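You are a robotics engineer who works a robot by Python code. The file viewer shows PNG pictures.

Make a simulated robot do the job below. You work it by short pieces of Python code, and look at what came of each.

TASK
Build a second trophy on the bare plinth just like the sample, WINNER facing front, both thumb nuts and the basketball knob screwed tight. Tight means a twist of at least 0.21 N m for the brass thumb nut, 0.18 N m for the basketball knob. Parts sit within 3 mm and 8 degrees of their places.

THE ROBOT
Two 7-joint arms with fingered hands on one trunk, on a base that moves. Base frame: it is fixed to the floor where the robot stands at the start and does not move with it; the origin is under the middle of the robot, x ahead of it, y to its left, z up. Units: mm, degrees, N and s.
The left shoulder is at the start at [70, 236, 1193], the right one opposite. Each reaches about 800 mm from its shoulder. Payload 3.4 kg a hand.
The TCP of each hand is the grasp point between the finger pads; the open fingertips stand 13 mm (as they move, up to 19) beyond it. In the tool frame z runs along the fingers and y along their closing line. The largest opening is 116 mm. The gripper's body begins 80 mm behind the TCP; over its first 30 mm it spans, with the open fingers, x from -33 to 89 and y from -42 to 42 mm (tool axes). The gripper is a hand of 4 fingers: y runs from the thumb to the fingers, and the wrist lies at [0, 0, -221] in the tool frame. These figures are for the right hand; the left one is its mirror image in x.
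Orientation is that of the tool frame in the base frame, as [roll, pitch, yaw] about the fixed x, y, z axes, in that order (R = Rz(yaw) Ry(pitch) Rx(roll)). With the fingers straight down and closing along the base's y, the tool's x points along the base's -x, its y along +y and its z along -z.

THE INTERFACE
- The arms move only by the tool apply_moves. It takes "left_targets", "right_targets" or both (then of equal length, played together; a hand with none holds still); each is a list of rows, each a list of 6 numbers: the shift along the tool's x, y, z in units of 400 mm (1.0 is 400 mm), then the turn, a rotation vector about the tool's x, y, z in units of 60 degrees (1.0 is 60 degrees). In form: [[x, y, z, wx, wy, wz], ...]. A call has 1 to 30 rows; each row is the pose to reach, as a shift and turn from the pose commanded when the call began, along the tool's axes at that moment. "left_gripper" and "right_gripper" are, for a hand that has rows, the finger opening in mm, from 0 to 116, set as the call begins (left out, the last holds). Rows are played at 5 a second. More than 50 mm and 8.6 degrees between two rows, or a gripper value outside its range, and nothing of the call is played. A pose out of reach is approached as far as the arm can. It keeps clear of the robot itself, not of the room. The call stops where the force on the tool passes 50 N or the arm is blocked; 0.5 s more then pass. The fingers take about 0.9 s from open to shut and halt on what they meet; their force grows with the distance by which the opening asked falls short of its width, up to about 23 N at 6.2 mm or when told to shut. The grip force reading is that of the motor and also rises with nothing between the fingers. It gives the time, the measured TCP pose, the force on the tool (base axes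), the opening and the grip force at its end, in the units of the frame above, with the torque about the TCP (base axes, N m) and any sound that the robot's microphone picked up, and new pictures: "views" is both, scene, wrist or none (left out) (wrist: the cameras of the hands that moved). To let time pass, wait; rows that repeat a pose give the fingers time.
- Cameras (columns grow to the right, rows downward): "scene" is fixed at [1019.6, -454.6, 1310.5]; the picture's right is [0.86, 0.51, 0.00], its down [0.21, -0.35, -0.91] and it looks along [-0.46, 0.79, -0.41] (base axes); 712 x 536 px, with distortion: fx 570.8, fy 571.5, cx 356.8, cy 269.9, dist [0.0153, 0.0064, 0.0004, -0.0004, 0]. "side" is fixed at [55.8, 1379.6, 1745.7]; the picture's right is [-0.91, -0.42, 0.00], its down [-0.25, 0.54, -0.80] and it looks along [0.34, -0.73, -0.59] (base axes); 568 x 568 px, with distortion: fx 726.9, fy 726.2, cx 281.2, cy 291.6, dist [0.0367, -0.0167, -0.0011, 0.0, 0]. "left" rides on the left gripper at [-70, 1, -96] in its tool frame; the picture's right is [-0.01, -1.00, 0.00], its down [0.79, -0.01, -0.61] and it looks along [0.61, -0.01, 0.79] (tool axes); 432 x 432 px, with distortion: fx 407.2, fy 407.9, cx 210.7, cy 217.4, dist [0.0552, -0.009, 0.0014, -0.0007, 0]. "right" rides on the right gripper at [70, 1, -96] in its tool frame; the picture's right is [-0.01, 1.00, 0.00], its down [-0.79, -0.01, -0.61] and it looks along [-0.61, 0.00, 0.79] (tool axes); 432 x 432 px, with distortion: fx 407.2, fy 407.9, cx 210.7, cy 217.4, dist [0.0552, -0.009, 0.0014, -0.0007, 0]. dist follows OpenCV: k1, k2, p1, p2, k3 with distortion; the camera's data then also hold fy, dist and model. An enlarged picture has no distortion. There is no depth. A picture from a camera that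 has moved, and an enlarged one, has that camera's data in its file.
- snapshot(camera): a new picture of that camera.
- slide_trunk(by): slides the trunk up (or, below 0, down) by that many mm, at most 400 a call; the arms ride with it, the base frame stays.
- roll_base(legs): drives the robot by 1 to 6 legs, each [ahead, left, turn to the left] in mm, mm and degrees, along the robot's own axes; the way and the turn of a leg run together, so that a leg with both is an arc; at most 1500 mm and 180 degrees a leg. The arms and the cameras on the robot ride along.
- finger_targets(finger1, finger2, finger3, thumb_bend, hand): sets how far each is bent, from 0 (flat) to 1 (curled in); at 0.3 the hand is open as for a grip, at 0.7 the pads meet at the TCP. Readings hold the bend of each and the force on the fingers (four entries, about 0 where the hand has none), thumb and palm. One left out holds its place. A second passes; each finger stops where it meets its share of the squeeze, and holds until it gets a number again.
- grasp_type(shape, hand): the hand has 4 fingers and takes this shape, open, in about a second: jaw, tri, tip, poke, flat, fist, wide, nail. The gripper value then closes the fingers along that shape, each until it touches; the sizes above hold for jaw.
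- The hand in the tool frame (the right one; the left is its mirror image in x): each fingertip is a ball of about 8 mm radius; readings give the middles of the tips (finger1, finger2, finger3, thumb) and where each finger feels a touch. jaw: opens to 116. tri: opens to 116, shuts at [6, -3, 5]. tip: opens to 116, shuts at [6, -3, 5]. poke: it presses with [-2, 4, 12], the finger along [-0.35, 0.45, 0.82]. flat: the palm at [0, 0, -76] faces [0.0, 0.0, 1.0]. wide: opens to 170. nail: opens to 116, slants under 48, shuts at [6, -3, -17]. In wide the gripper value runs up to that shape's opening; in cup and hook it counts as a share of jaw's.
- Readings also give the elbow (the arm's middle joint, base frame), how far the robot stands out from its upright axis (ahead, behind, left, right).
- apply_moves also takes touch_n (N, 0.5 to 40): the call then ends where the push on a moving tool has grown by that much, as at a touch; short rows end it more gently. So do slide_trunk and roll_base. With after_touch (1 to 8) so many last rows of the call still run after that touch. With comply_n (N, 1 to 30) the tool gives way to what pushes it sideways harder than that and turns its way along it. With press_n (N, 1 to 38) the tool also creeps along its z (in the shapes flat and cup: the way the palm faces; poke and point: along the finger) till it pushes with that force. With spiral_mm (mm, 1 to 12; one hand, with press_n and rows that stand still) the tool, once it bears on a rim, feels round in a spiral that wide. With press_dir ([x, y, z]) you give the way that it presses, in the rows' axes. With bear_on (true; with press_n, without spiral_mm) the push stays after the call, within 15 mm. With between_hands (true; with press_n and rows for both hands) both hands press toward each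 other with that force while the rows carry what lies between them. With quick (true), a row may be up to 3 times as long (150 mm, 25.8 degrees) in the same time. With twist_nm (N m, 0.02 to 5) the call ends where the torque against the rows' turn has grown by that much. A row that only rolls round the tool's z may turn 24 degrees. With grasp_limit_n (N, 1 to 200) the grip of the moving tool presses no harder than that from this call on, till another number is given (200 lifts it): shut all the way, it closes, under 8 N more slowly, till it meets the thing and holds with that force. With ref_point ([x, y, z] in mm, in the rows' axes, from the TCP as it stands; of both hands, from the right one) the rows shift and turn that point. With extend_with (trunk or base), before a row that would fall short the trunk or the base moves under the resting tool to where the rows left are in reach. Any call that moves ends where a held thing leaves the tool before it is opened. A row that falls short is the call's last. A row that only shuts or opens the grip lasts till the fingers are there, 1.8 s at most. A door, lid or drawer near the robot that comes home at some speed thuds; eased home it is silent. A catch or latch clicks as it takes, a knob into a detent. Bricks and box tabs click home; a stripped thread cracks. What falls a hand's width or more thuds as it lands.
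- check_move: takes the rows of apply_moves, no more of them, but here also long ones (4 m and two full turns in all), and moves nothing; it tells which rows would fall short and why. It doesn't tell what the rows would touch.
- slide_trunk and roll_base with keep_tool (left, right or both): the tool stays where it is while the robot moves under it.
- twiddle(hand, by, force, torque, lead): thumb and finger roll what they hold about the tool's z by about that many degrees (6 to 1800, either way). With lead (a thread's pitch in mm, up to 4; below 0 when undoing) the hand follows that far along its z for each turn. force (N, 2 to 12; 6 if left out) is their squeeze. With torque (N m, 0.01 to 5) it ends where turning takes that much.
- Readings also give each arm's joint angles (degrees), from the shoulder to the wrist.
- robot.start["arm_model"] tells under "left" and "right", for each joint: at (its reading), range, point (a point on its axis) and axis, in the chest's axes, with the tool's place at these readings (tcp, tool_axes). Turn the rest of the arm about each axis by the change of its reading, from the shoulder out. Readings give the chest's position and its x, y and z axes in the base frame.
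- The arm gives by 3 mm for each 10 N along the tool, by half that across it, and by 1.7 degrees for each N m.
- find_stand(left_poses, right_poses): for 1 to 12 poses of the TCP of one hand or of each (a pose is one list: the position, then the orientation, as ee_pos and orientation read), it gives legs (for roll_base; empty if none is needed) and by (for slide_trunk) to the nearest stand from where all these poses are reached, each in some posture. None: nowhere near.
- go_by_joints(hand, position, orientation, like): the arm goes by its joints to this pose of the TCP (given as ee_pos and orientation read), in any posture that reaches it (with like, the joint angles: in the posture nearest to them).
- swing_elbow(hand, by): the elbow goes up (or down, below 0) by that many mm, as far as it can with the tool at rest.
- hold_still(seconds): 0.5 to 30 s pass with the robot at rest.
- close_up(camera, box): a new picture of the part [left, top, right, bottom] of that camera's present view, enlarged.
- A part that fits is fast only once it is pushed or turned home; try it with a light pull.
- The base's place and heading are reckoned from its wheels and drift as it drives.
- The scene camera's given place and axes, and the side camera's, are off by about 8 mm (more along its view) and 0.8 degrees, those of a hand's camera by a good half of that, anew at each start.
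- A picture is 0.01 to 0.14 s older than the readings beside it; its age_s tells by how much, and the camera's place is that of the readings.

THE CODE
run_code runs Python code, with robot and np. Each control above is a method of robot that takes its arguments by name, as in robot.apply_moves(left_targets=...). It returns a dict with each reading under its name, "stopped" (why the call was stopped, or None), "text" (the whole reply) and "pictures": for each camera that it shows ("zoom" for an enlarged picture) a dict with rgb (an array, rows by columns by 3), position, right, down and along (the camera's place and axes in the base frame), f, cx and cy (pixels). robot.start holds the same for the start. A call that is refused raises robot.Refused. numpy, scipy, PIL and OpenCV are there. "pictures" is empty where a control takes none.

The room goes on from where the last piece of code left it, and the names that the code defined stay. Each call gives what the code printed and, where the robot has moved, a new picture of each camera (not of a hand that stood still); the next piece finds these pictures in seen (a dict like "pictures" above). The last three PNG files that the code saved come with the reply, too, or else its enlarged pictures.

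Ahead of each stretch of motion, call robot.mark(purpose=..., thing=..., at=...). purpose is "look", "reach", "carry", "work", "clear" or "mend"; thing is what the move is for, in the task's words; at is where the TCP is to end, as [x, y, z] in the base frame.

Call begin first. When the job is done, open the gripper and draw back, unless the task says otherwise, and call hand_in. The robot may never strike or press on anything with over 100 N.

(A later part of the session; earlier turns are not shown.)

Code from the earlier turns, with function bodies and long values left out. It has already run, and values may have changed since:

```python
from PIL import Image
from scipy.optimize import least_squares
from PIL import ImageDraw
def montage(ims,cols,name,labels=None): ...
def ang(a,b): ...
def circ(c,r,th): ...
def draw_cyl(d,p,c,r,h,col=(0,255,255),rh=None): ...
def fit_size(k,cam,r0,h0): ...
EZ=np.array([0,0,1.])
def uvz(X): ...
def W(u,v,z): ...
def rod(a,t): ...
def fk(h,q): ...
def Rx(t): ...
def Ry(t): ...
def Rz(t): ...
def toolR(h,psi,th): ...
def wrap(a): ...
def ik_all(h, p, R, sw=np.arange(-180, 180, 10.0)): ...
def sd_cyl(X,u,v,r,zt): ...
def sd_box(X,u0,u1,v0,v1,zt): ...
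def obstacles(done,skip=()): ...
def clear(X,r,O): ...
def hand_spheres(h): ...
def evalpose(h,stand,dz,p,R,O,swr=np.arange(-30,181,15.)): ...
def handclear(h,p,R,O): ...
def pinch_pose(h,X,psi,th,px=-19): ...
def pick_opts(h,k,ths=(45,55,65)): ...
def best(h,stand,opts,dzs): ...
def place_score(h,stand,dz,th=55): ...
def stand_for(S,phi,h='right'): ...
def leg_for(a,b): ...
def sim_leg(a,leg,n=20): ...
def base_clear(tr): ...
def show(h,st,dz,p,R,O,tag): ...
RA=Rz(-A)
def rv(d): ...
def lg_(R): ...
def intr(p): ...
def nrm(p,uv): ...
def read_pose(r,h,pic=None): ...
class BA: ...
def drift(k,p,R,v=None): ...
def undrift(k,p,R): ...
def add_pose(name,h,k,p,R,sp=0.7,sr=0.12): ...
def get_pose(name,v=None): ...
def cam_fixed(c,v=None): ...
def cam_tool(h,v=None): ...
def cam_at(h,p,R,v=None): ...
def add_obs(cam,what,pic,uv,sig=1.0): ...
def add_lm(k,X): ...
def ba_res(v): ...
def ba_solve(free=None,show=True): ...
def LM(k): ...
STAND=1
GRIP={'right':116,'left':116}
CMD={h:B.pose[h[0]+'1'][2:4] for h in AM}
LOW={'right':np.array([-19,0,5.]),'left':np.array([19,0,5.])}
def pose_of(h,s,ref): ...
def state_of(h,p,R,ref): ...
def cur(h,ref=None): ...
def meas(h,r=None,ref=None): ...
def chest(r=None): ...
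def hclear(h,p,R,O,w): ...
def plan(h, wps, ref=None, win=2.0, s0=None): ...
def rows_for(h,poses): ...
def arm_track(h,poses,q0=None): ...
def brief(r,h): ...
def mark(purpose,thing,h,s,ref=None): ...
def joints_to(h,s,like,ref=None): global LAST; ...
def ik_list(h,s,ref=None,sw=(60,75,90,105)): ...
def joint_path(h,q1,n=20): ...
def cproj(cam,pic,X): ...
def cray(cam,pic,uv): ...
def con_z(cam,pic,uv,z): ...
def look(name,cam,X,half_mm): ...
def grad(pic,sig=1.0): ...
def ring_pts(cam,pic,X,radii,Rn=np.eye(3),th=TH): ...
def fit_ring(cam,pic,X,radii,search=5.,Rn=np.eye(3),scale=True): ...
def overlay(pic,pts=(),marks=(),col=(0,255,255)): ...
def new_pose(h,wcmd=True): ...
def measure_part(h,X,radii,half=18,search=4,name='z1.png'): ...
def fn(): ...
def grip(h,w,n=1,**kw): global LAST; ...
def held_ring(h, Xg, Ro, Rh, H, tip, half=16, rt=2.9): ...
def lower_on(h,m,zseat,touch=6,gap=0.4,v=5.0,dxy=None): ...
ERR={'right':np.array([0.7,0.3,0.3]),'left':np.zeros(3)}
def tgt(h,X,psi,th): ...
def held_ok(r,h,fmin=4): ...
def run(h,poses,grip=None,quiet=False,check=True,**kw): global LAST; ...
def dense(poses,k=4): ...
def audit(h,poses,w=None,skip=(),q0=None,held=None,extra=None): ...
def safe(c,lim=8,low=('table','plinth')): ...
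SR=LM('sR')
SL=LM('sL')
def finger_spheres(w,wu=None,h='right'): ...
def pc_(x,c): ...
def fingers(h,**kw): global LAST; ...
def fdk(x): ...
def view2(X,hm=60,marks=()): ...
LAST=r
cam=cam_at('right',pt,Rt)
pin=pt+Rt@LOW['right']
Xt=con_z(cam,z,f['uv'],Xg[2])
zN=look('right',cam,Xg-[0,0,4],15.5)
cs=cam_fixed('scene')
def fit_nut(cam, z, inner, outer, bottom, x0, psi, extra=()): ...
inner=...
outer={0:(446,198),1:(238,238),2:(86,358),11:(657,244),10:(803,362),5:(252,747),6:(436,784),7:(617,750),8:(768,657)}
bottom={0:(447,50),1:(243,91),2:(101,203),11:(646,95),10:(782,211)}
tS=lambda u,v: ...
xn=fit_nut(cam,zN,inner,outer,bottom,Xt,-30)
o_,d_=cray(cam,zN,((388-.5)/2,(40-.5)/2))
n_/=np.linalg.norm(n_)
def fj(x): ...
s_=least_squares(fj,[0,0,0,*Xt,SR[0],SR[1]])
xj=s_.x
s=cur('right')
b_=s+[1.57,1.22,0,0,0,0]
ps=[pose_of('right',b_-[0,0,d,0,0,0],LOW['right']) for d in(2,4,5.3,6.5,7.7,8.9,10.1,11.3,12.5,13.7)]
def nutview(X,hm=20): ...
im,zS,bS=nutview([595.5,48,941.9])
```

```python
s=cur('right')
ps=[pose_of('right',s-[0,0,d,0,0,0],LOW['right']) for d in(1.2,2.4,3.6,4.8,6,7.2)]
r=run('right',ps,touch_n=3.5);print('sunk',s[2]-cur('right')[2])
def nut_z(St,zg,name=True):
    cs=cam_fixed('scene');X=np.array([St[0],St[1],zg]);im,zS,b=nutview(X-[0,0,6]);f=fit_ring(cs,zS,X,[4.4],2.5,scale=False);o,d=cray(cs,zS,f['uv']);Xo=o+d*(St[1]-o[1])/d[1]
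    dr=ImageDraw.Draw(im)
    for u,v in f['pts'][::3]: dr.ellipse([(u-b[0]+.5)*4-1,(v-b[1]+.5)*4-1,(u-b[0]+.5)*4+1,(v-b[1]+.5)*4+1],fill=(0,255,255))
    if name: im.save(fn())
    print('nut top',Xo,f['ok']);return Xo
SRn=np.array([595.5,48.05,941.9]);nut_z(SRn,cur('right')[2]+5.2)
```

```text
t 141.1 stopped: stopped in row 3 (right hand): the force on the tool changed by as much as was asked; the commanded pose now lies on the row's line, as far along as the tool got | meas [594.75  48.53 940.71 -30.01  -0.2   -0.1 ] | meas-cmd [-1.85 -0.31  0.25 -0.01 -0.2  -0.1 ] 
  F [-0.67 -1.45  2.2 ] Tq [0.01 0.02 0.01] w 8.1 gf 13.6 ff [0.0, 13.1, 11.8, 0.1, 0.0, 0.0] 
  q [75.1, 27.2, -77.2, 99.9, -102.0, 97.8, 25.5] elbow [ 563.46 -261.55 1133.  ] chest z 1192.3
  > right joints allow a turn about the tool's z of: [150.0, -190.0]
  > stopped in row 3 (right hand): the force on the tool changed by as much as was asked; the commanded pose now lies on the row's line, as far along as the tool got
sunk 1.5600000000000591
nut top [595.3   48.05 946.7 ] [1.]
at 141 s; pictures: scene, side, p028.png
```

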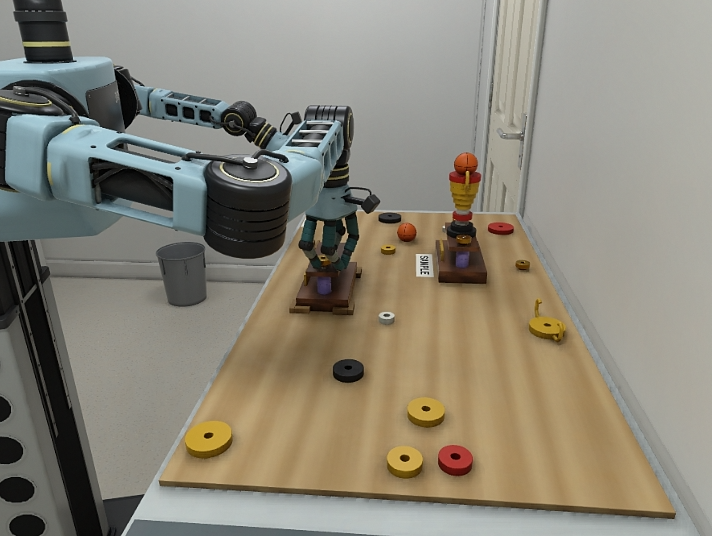

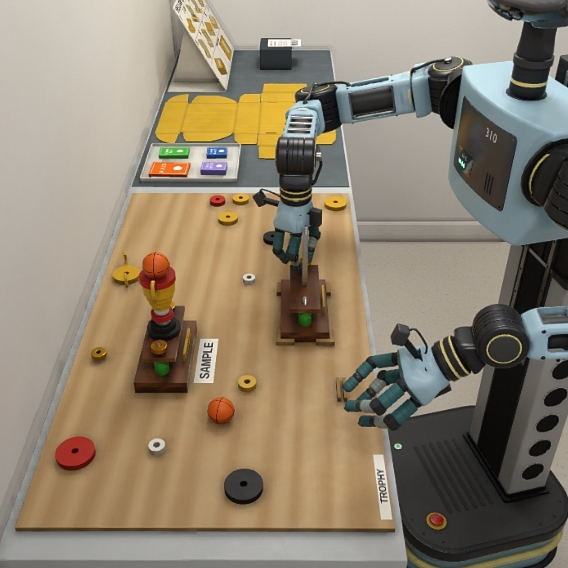

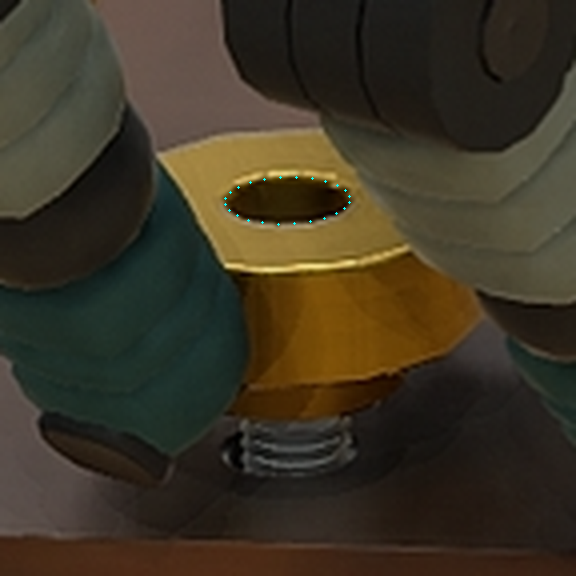

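```python
def stroke_poses(h,psi0,psi1,X0,dz,step=8.2):
    n=int(np.ceil(abs(psi1-psi0)/step));return [pose_of(h,[X0[0],X0[1],X0[2]+dz*i/n,psi0+(psi1-psi0)*i/n,0],LOW[h]) for i in range(1,n+1)]
s=cur('right');AXR=s[:3]+[0,-0.2,0];mark('work','thumb nut','right',[SRn[0],SRn[1],936,-150,0])
ps=stroke_poses('right',-30,-150,AXR,-0.7);safe(audit('right',ps,w=23,skip=['nut1','sR','deck']),6)
r=run('right',ps,twist_nm=0.12);print(r['right_fingertips'],r['right_touch'])
nut_z(SRn,946)
```

```text
rows 15 hand: rod 7.2 (row 14.0), plate 33.7 (row 14.0), plinth 49.5 (row 14.0), sL 62.8 (row 14.0), table 72.5 (row 14.0)
  arm clear 70, joint margin 16, D 393..416, end q [  74.   27.  -77.  106. -103.   99.  151.] sw 75.0
t 144.9 stopped: None | meas [ 596.5    49.16  941.21 -149.91    0.1     0.3 ] | meas-cmd [-0.1   0.52  1.45  0.09  0.1   0.3 ] 
  F [-0.67 -0.02  1.8 ] Tq [ 0.02 -0.01  0.03] w 8.1 gf 14.4 ff [0.1, 12.3, 12.2, 0.0, 0.0, 0.0] 
  q [70.0, 26.8, -73.4, 106.8, -105.3, 102.0, 150.9] elbow [ 557.25 -263.52 1113.4 ] chest z 1193.1
  > right joints allow a turn about the tool's z of: [20.0, -320.0]
[[19.4, 4.7, 3.9], [-19.3, 19.2, 3.7], [-19.8, -18.0, 3.7], [18.9, -6.4, 2.4]] [None, [-18.1, 14.1, 3.6], [-18.9, -11.1, 3.7], None]
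nut top [595.92  48.05 946.43] [0.71]
at 145 s; pictures: scene, right, side, p029.png
```

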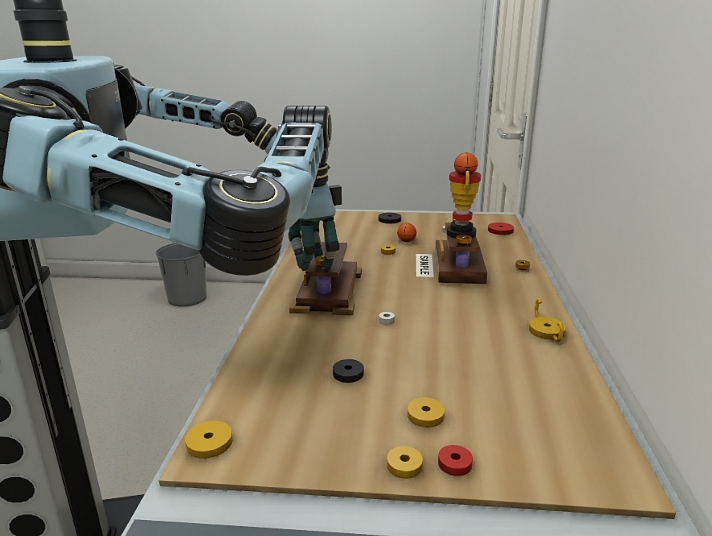

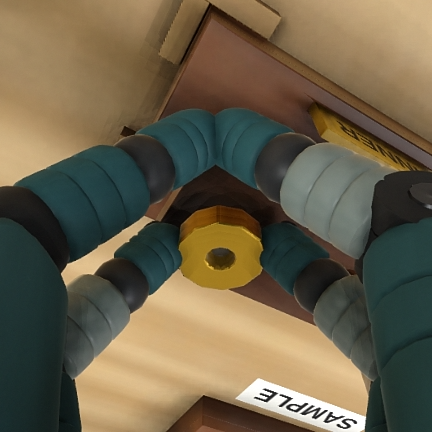

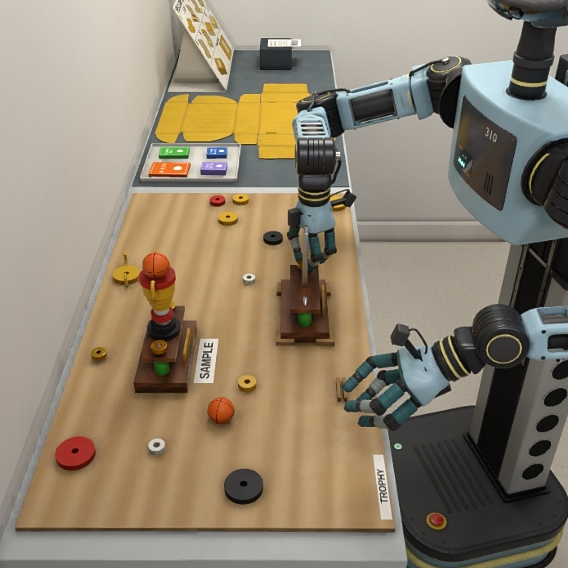

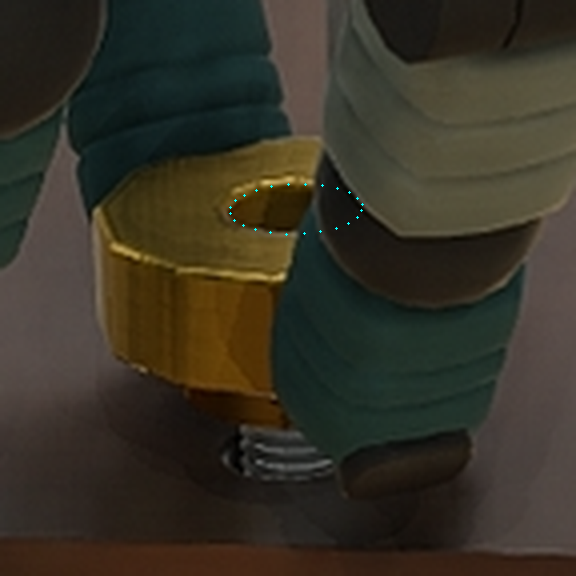

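```python
def roll(h,deg,dz,gripv,ref=None,step=20.,wait=True,**kw):
    # turn about the vertical through ref by deg (clockwise from above is positive), sinking by dz
    global LAST
    ref=LOW[h] if ref is None else ref;sg=np.sign(deg);tot=abs(deg)
    if tot>2.2*8: n=int(np.ceil((tot-16)/step));an=[8]+list(8+(tot-16)*np.arange(1,n+1)/n)+[tot]
    else: n=int(np.ceil(tot/step));an=list(tot*np.arange(1,n+1)/n)
    rows=([[0.]*6] if wait else [])+[[0.,0.,float(dz/400*(1 if (i==len(an)-1) else 0.5)),0.,0.,float(sg*a_/60)] for i,a_ in enumerate(an)]
    args={h+'_targets':rows,'ref_point':[float(v) for v in ref]};args.update(kw)
    if gripv is not None: args[h+'_gripper']=float(gripv);GRIP[h]=gripv
    s=cur(h,ref);r=robot.apply_moves(**args);LAST=r
    if r['stopped']:
        m_=meas(h,r,ref);done=wrap(s[3]-m_[3]-deg/2)+deg/2;s[3]-=done;s[2]-=dz*0.5
    else: done=deg;s[3]-=deg;s[2]-=dz
    CMD[h]=undrift(STAND,*pose_of(h,s,ref))
    print('t %.1f roll %.0f F'%(r['time_s'],done),RA@np.array(r[h+'_wrist_force']),'Tq',RA@np.array(r[h+'_ft_torque']),'ff',r[h+'_finger forces'][:5],'m-c',(meas(h,r,ref)-cur(h,ref))[:4],'' if not r['stopped'] else r['stopped'][:90])
    known=('time_s','left_','right_','trunk travel','robot x','stands out','chest ','right joints','left joints','stopped in')
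    for l in r['text'].split('\n'):
        if not l.startswith(known): print('  >',l)
    return r
for i in range(2):
    r=roll('right',-120,-0.25,35);assert not r['stopped']
    r=roll('right',120,0.67,0,twist_nm=0.12);held_ok(r,'right');assert not r['stopped']
r=roll('right',-120,-0.25,35)
nut_z(SRn,945.5);print(cur('right'))
```

```text
Traceback (most recent call last):
  File "code84", line 21, in <module>
    r=roll('right',-120,-0.25,35);assert not r['stopped']
  File "code84", line 10, in roll
    s=cur(h,ref);r=robot.apply_moves(**args);LAST=r
                   ~~~~~~~~~~~~~~~~~^^^^^^^^
Refused: row 3 steps farther than a row can; nothing moved
at 147 s; pictures: scene, side
```

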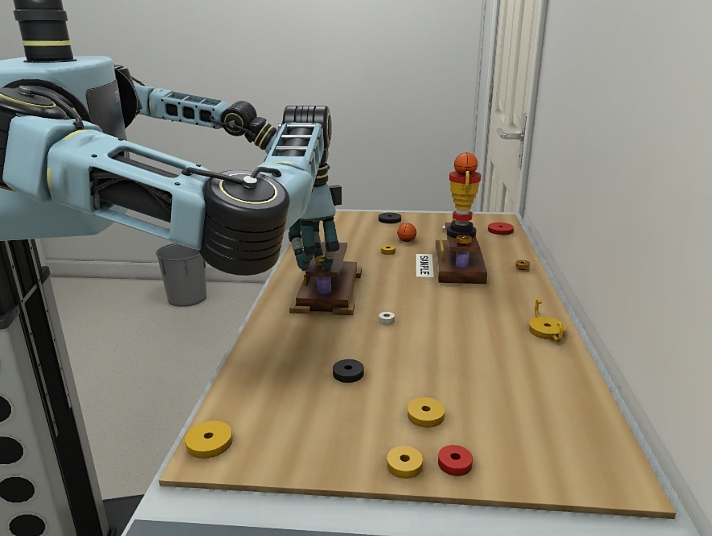

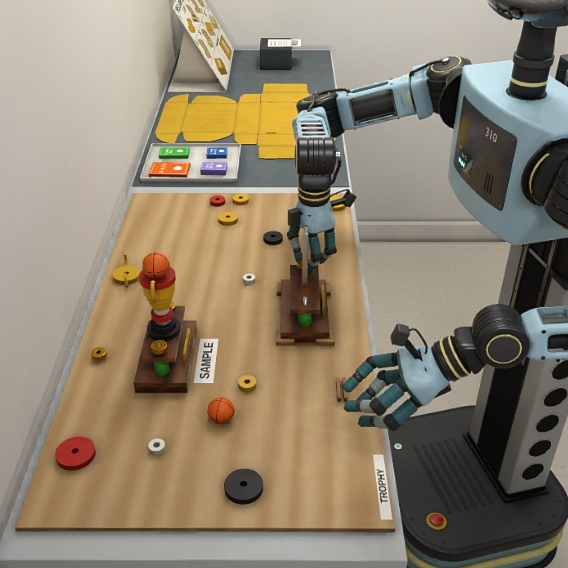

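```python
def back(h,deg=120,dz=-0.25,w=35,**kw):
    r=roll(h,-deg,dz,w,step=21,quick=True,**kw);assert not r['stopped'];return r
def turn(h,deg=120,dz=0.67,tw=0.12,step=15,**kw):
    r=roll(h,deg,dz,0,step=step,quick=True,twist_nm=tw,**kw);return r
r=back('right');r=turn('right');held_ok(r,'right');assert not r['stopped']
r=back('right')
nut_z(SRn,945.9);print(cur('right'))
```

```text
t 151.9 roll -120 F [-0.08 -0.4  -1.2 ] Tq [-0.03  0.03  0.03] ff [0.1, 0.1, 0.1, 0.0, 0.1] m-c [-0.46 -0.68 -0.14  0.09] 
t 159.3 roll 120 F [-2.49 -0.39 -0.9 ] Tq [-0.02  0.02  0.06] ff [0.0, 12.7, 11.1, 0.1, 0.0] m-c [-0.56 -0.91  0.23  0.09] 
t 162.1 roll -120 F [-1.    0.46  0.4 ] Tq [-0.01 -0.    0.01] ff [0.0, 0.0, 0.0, 0.0, 0.1] m-c [-0.87  0.25 -0.25  0.19] 
nut top [594.33  48.05 948.  ] [0.44]
[596.6   48.64 939.59 -30.    -0.     0.  ]
at 162 s; pictures: scene, right, side, p030.png
```

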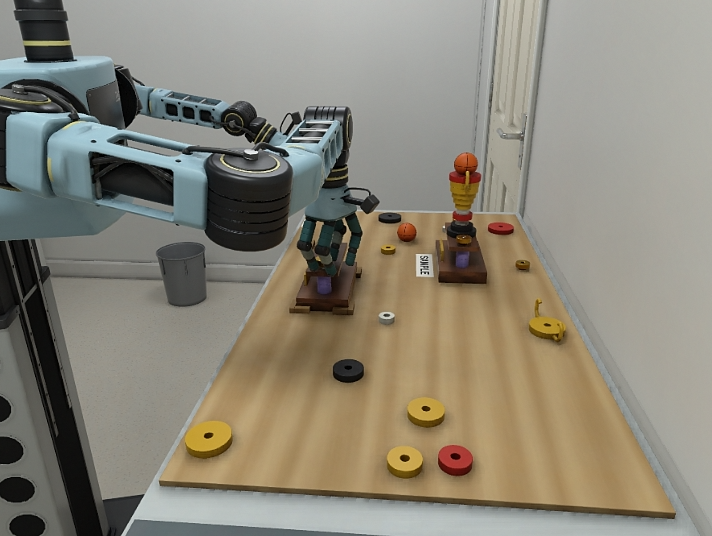

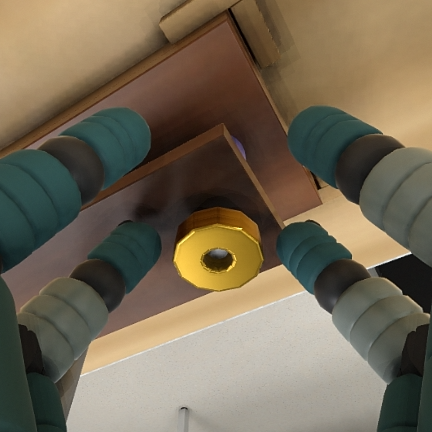

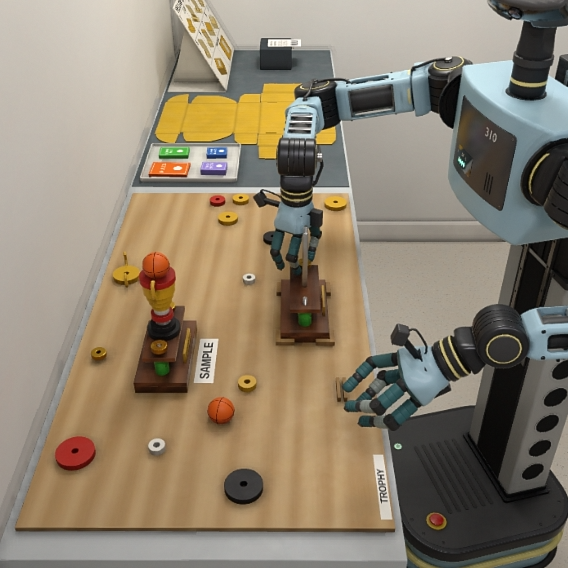

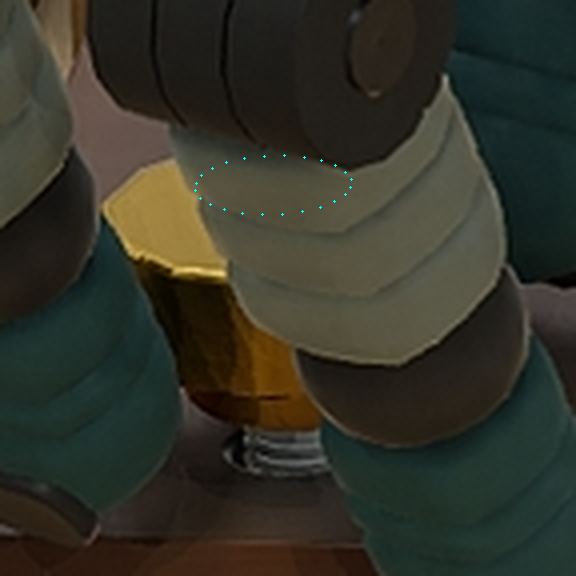

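```python
def gapview(St,c='scene'):
    cs=cam_fixed(c);X=np.array([St[0],St[1],935.]);z=look(c,cs,X,20);u,v=cproj(cs,z,X);b=(int(round(u-54)),int(round(v-54)),int(round(u+54)),int(round(v+54)))
    return Image.fromarray(z['rgb']).crop(b).resize((648,648),Image.LANCZOS)
G=[gapview(SRn)]
def turn(h,deg=120,dz=0.67,tw=None,step=15,**kw):
    if tw: kw['twist_nm']=tw
    return roll(h,deg,dz,0,step=step,quick=True,**kw)
for i in range(3):
    r=turn('right');held_ok(r,'right');assert not r['stopped'] and abs(r['right_ft_torque'][2])<0.13
    r=back('right')
G.append(gapview(SRn));montage(G,2,fn());print(cur('right'))
```

```text
t 169.5 roll 120 F [-0.75  1.23  0.1 ] Tq [-0.02  0.03  0.04] ff [0.1, 11.5, 11.0, 0.0, 0.0] m-c [-1.16  0.58 -1.35 -0.01] 
t 172.3 roll -120 F [ 0.55 -0.48 -0.6 ] Tq [0.01 0.   0.  ] ff [0.1, 0.1, 0.1, 0.0, 0.1] m-c [ 0.96 -0.3  -0.9  -0.01] 
t 179.7 roll 120 F [-2.81 -1.78  0.4 ] Tq [-0.02  0.01  0.01] ff [0.0, 12.6, 12.9, 0.0, 0.0] m-c [-0.75 -0.93 -0.43 -0.41] 
t 183.4 roll -120 F [-0.19 -1.12  0.5 ] Tq [-0.01  0.    0.01] ff [0.1, 0.0, 0.1, 0.1, 0.1] m-c [-0.78 -0.45 -0.48 -0.11] 
t 190.8 roll 120 F [-5.15 -3.01  1.3 ] Tq [ 0.02 -0.02  0.02] ff [0.0, 12.5, 11.8, 0.0, 0.0] m-c [-1.85 -1.47  0.29 -0.21] 
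t 194.0 roll -120 F [ 0.03 -0.89  0.  ] Tq [ 0.02 -0.01 -0.02] ff [0.1, 0.0, 0.0, 0.0, 0.1] m-c [ 0.2  -0.21 -0.16  0.09] 
[596.6   48.64 938.33 -30.    -0.     0.  ]
at 194 s; pictures: scene, side, p031.png
```

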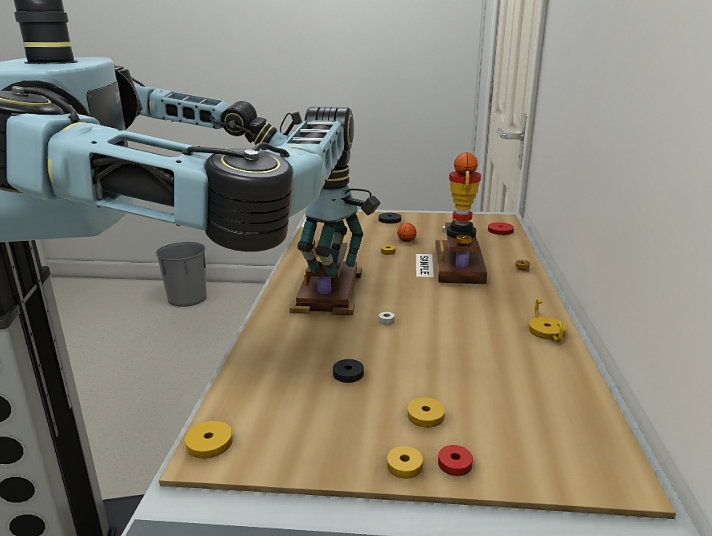

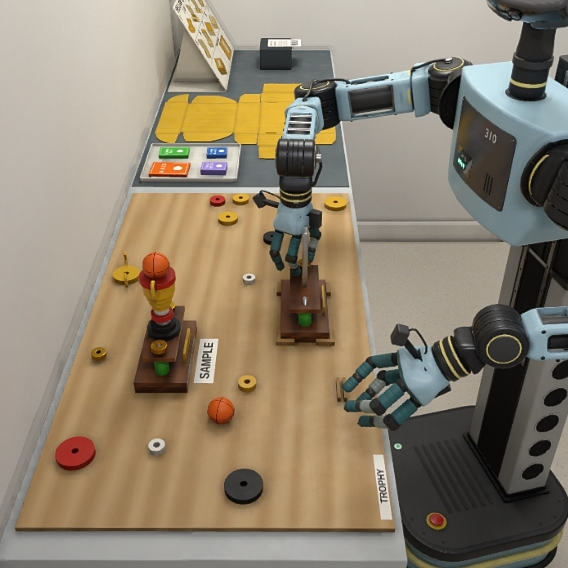

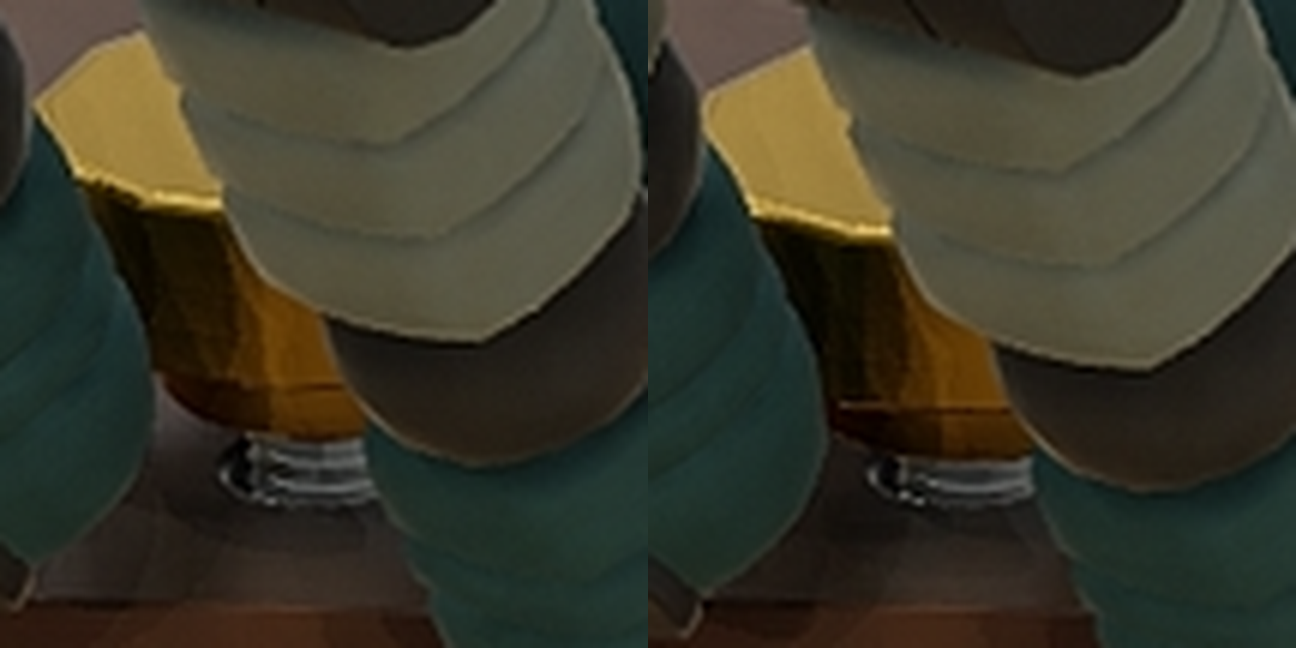

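```python
def roll(h,deg,dz,gripv,ref=None,step=20.,pre=(0,),dxy=(0,0),**kw):
    global LAST
    ref=LOW[h] if ref is None else ref;sg=np.sign(deg);tot=abs(deg)
    if tot>2.2*8 and step>8.6: n=int(np.ceil((tot-16)/step));an=[8]+list(8+(tot-16)*np.arange(1,n+1)/n)+[tot]
    else: n=int(np.ceil(tot/step));an=list(tot*np.arange(1,n+1)/n)
    an=list(pre)+an;s=cur(h,ref);Rc=pose_of(h,s,ref)[1];d=np.array([dxy[0],dxy[1],-dz])
    rows=[[float(v) for v in np.concatenate([Rc.T@d*(a_/tot)/400,Rc.T@(-EZ)*sg*a_/60])] for a_ in an]
    args={h+'_targets':rows,'ref_point':[float(v) for v in ref]};args.update(kw)
    if gripv is not None: args[h+'_gripper']=float(gripv);GRIP[h]=gripv
    r=robot.apply_moves(**args);LAST=r
    done=wrap(s[3]-meas(h,r,ref)[3]-deg/2)+deg/2 if r['stopped'] else deg
    s[3]-=done;s[:3]+=d*done/deg;CMD[h]=undrift(STAND,*pose_of(h,s,ref))
    print('t %.1f roll %.0f F'%(r['time_s'],done),RA@np.array(r[h+'_wrist_force']),'Tq',RA@np.array(r[h+'_ft_torque']),'ff',r[h+'_finger forces'][:5],'m-c',(meas(h,r,ref)-cur(h,ref))[:4],'' if not r['stopped'] else r['stopped'][:90])
    known=('time_s','left_','right_','trunk travel','robot x','stands out','chest ','right joints','left joints','stopped in')
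    for l in r['text'].split('\n'):
        if not l.startswith(known): print('  >',l)
    return r
r=turn('right',pre=(0.4,0.8,1.2,1.6,2.0),dxy=(-0.5,-0.3));held_ok(r,'right');print(r['right_fingertips'])
r=back('right',pre=(0.5,1.5))
G.append(gapview(SRn));montage(G[-2:],2,fn())
```

```text
t 197.3 roll 120 F [-1.51  1.25  0.3 ] Tq [0.   0.   0.04] ff [0.0, 13.0, 11.4, 0.1, 0.1] m-c [-1.04 -0.15 -1.62  0.09] 
[[19.5, 5.4, 3.7], [-19.0, 18.0, 5.0], [-18.8, -18.4, 4.0], [18.8, -4.5, 3.2]]
t 199.7 roll -120 F [-0.25 -0.77  0.  ] Tq [-0.01 -0.    0.  ] ff [0.0, 0.0, 0.0, 0.1, 0.0] m-c [-0.27 -2.03  1.36  0.19]
at 200 s; pictures: scene, side, p032.png
```

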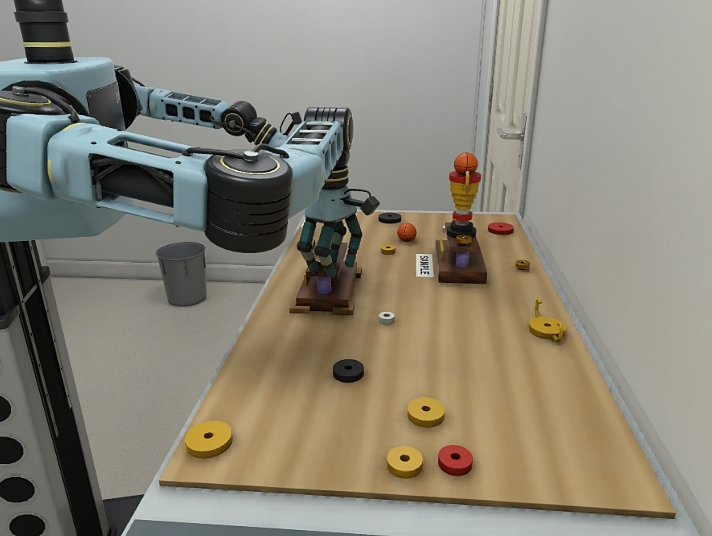

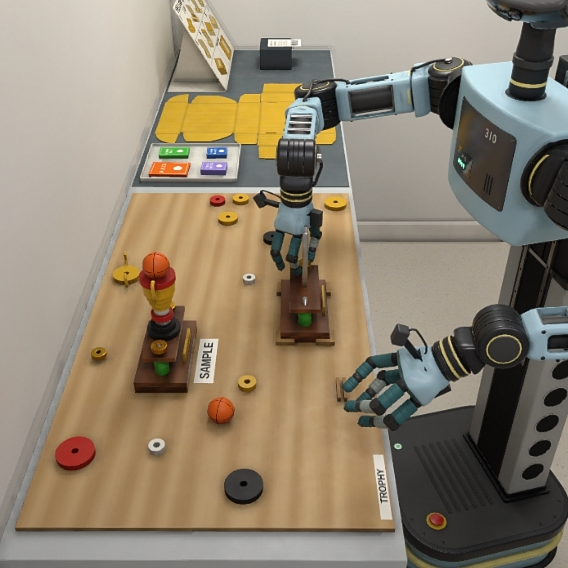

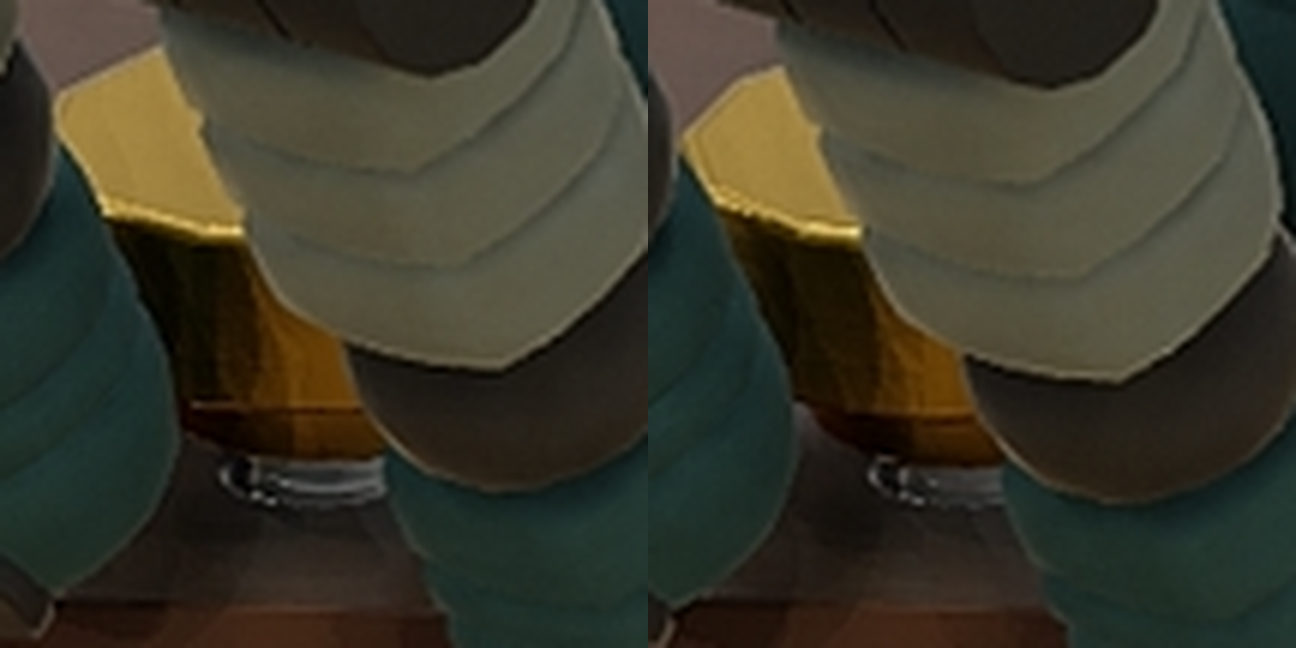

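```python
PRE=(0.4,0.8,1.2,1.6,2.0)
for i in range(6):
    r=turn('right',pre=PRE,tw=0.12)
    if r['stopped']: break
    held_ok(r,'right');r=back('right',pre=(0.5,1.5))
G.append(gapview(SRn));montage(G[-2:],2,fn());print(cur('right'))
```

```text
t 203.0 roll 120 F [-0.92  0.87 -1.8 ] Tq [-0.    0.01  0.05] ff [0.1, 13.3, 12.4, 0.0, 0.0] m-c [-1.37  0.3  -0.47 -0.01] 
t 205.3 roll -120 F [ 0.61  0.6  -0.1 ] Tq [0.   0.   0.02] ff [0.0, 0.1, 0.1, 0.1, 0.0] m-c [-0.49  0.31  1.28  0.09] 
t 208.6 roll 120 F [-2.16  0.34  1.  ] Tq [0.01 0.   0.03] ff [0.0, 12.3, 11.4, 0.0, 0.0] m-c [ 0.42 -0.64 -0.41 -0.11] 
t 210.9 roll -120 F [-0.63  0.29 -0.6 ] Tq [ 0.02  0.05 -0.01] ff [0.1, 0.0, 0.0, 0.0, 0.0] m-c [0.2  0.32 0.74 0.09] 
t 214.2 roll 120 F [0.8  0.07 1.  ] Tq [0.01 0.   0.05] ff [0.0, 13.3, 12.2, 0.0, 0.1] m-c [-0.92  1.17  0.81  0.29] 
t 216.5 roll -120 F [ 0.17 -1.07 -1.  ] Tq [0.01 0.02 0.02] ff [0.0, 0.1, 0.0, 0.1, 0.0] m-c [-2.68 -2.23  0.26  0.19] 
t 218.7 roll 27 F [ 3.7  -8.66  1.7 ] Tq [ 0.01 -0.    0.06] ff [0.0, 12.4, 10.3, 0.0, 0.0] m-c [ 3.55 -5.29  1.04 -0.  ] stopped in row 9 (right hand): the torque grew by the amount asked; the commanded pose is 
[596.1   48.34 936.5  -56.61  -0.     0.  ]
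at 219 s; pictures: scene, right, side, p033.png
```

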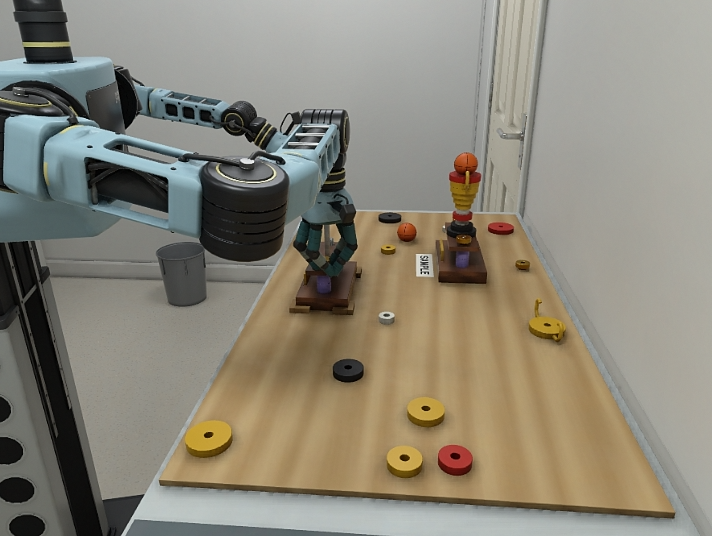

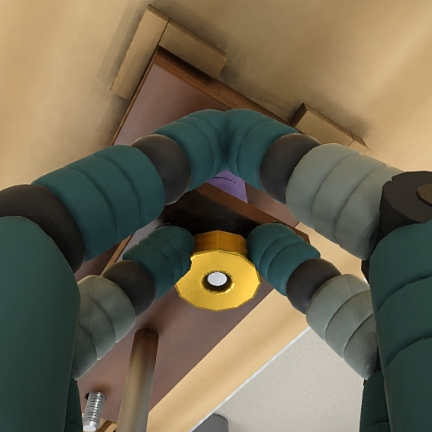

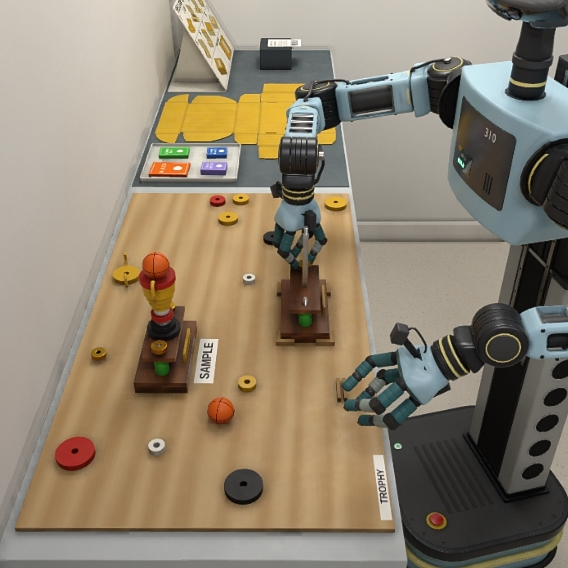

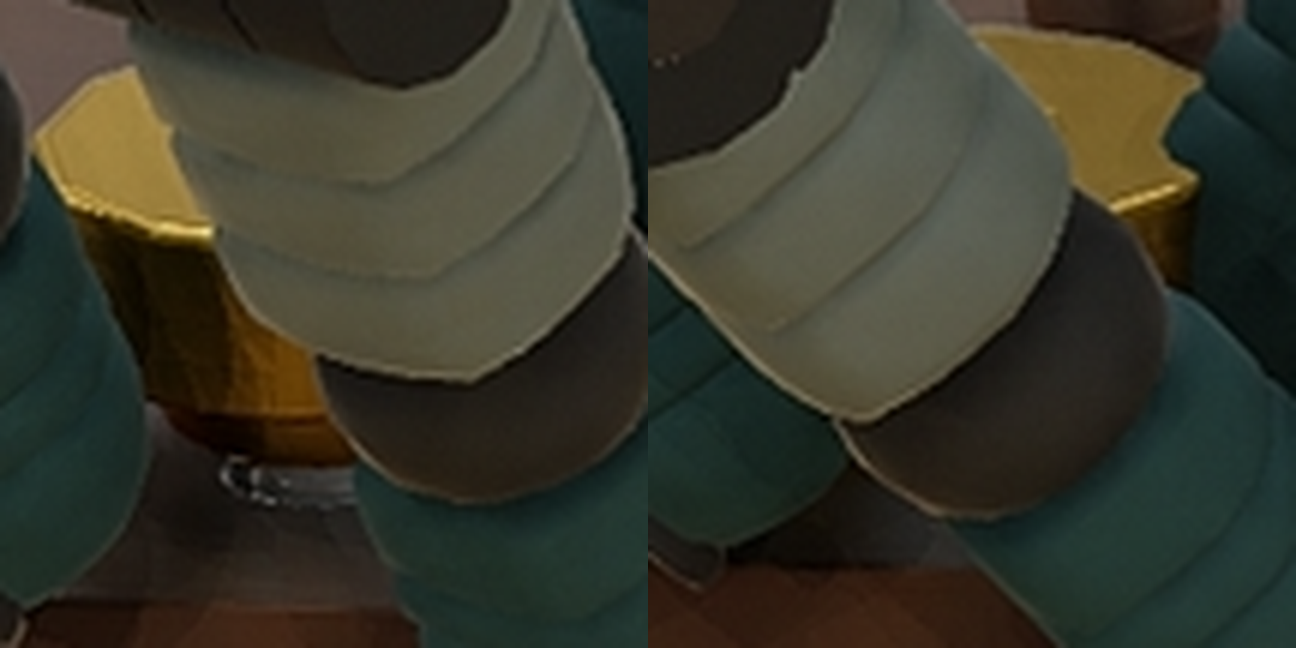

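```python
print(r['stopped']);print(r['right_fingertips'],r['right_touch'],r['right_joint angles'],r['chest position'])
zz=view2([595,103,900],60,[[595+a_*27.8,103+b_*71.6,927.2] for a_ in(-1,1) for b_ in(-1,1)]+[LM(k) for k in('cFR','cFL','cBR','cBL')])
```

```text
stopped in row 9 (right hand): the torque grew by the amount asked; the commanded pose is now the measured one
[[19.1, 4.6, 3.2], [-19.7, 16.3, 4.2], [-19.4, -13.8, 2.2], [19.3, -2.8, 2.9]] [None, [-21.0, 12.4, 4.2], [-20.7, -12.2, 1.9], None] [75.6, 29.4, -78.6, 102.6, -101.5, 97.1, 53.0] [161.6, 54.1, 1191.9]
at 219 s; pictures: p034.png
```

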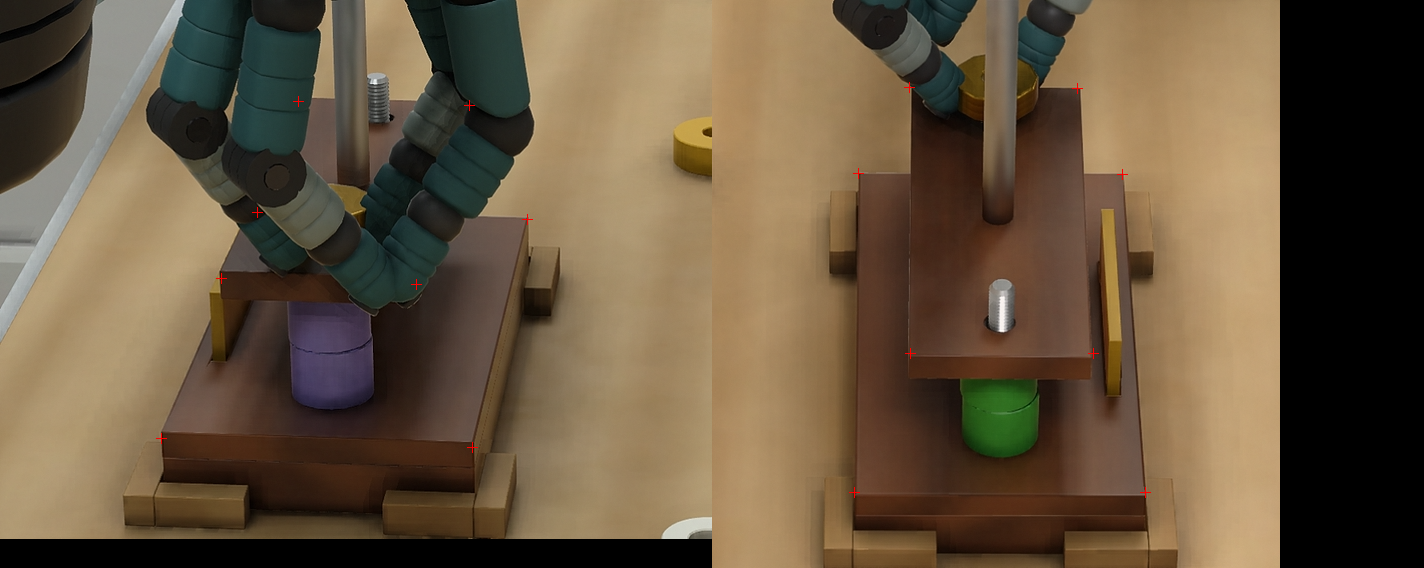

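```python
mark('mend','thumb nut','right',cur('right'));CMD['right']=read_pose(r,'right')
r=grip('right',40)
nm,pic=new_pose('right');pt,Rt=get_pose(nm);cam=cam_at('right',pt,Rt);pin=pt+Rt@LOW['right']
z=look('right',cam,SRn,17);ft=fit_ring(cam,z,SRn,[2.95],4,scale=False);Xs=con_z(cam,z,ft['uv'],SRn[2]);print('stud tip',Xs,ft['radii'],ft['ok'],'pinch',pin,'cmd',cur('right'));overlay(z,ft['pts'],[ft['uv']]).save(fn())
zz=view2([595,103,900],60,[[595+a_*27.8,103+b_*71.6,927.2] for a_ in(-1,1) for b_ in(-1,1)]+[LM(k) for k in('cFR','cFL','cBR','cBL')])
```

```text
t 220.7 stopped: None | meas [599.46  43.02 937.51 -56.31   0.4   -0.4 ] | meas-cmd [-0.18 -0.03 -0.03  0.3   0.1  -0.2 ] 
  F [-0.38  0.84  0.7 ] Tq [0.04 0.01 0.  ] w 40.9 gf 0.1 ff [0.0, 0.0, 0.0, 0.1, 0.0, 0.0] 
  q [75.6, 29.7, -78.6, 102.7, -101.5, 97.1, 52.7] elbow [ 558.81 -273.94 1133.  ] chest z 1191.8
  > right joints allow a turn about the tool's z of: [120.0, -220.0]
  tips [[18.7, 27.9, 4.9], [-18.5, 27.7, 4.7], [-19.0, -28.2, 3.9], [19.4, -27.4, 3.5]] None
stud tip [595.25  49.77 941.9 ] [2.94] [1.] pinch [599.17  42.86 937.56] cmd [599.65  43.05 937.54 -56.61   0.3   -0.2 ]
at 221 s; pictures: scene, right, side, p035.png, p036.png
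```

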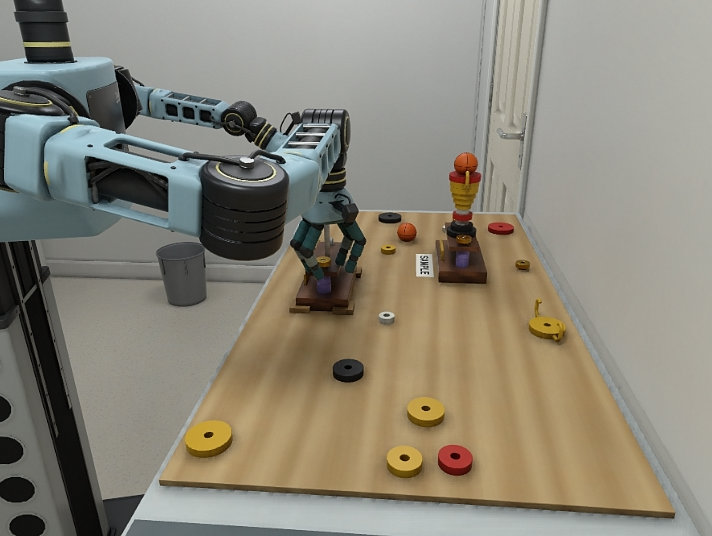

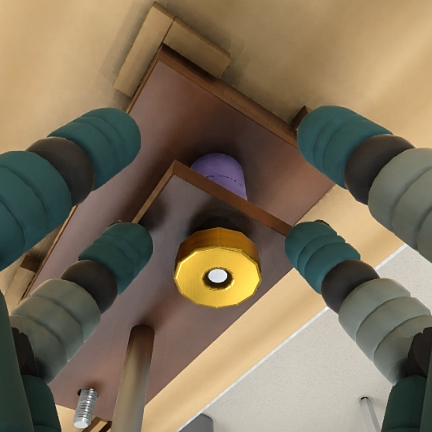

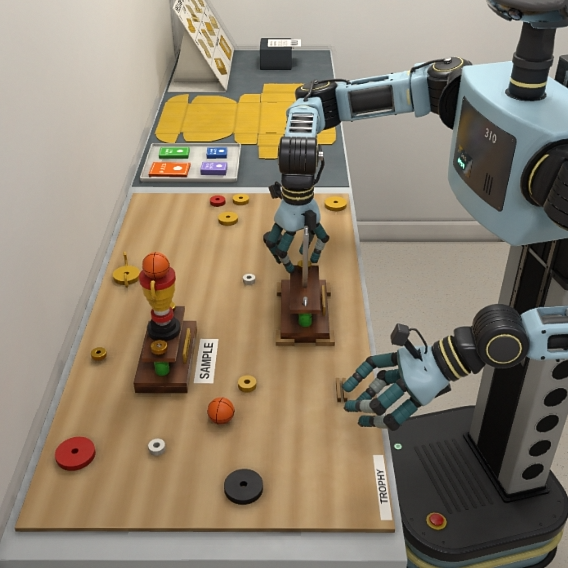

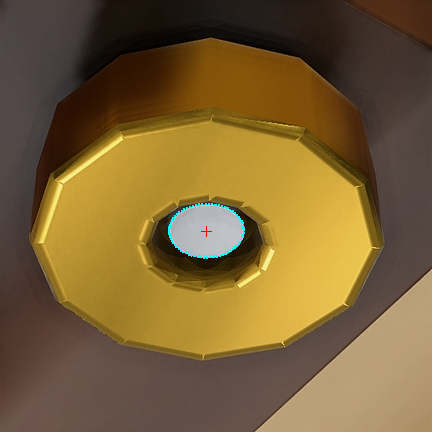

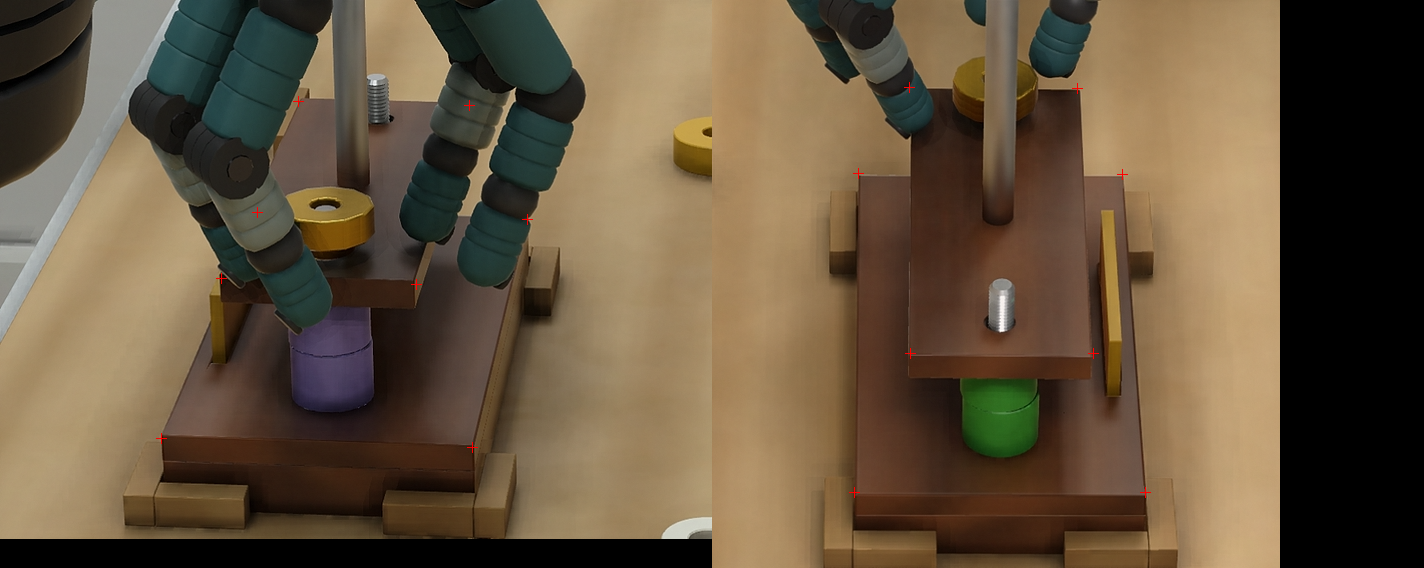

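```python
cs,cd=cam_fixed('scene'),cam_fixed('side')
def tri_ring(X,r_,search=2.5,show=None,hm=15):
    ob=[];ims=[]
    for c in('scene','side'):
        cf=cam_fixed(c);z=look(c,cf,X,hm);f=fit_ring(cf,z,X,[r_],search,scale=False);ob.append(cray(cf,z,f['uv']));u,v=f['uv'];ims.append(overlay(z,f['pts'][::4]).crop((int(u-54),int(v-54),int(u+54),int(v+54))).resize((432,432),Image.LANCZOS))
    A_=sum(np.eye(3)-np.outer(d,d) for o,d in ob);Xo=np.linalg.solve(A_,sum((np.eye(3)-np.outer(d,d))@o for o,d in ob))
    if show is not None: show+=ims
    return Xo
ims=[];SLn=tri_ring(SL+[0,1,0],2.95,show=ims);print('left stud',SLn)
SRn=np.array([595.4,SLn[1]-109.95,941.9]);nut_z(SRn,942.8,name=False)
z=look('scene',cs,np.array([844.5,183.5,941]),15);u,v=cproj(cs,z,np.array([844.5,183.5,941]));ims.append(Image.fromarray(z['rgb']).crop((int(u-54),int(v-54),int(u+54),int(v+54))).resize((432,432),Image.LANCZOS))
z=look('scene',cs,SRn,15);u,v=cproj(cs,z,SRn);ims.append(Image.fromarray(z['rgb']).crop((int(u-65),int(v-65),int(u+65),int(v+65))).resize((432,432),Image.LANCZOS))
montage(ims,4,fn())
for uv in[(222,279),(417,284.5)]:
    o,d=cray(cs,zz['scene'],uv);print('deck corner',o+d*(SRn[1]-16.6-o[1])/d[1])
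```

```text
left stud [594.86 158.95 942.  ]
nut top [594.66  49.   943.48] [0.94]
deck corner [567.12  32.4  926.57]
deck corner [622.86  32.4  926.66]
at 221 s; pictures: p037.png
```

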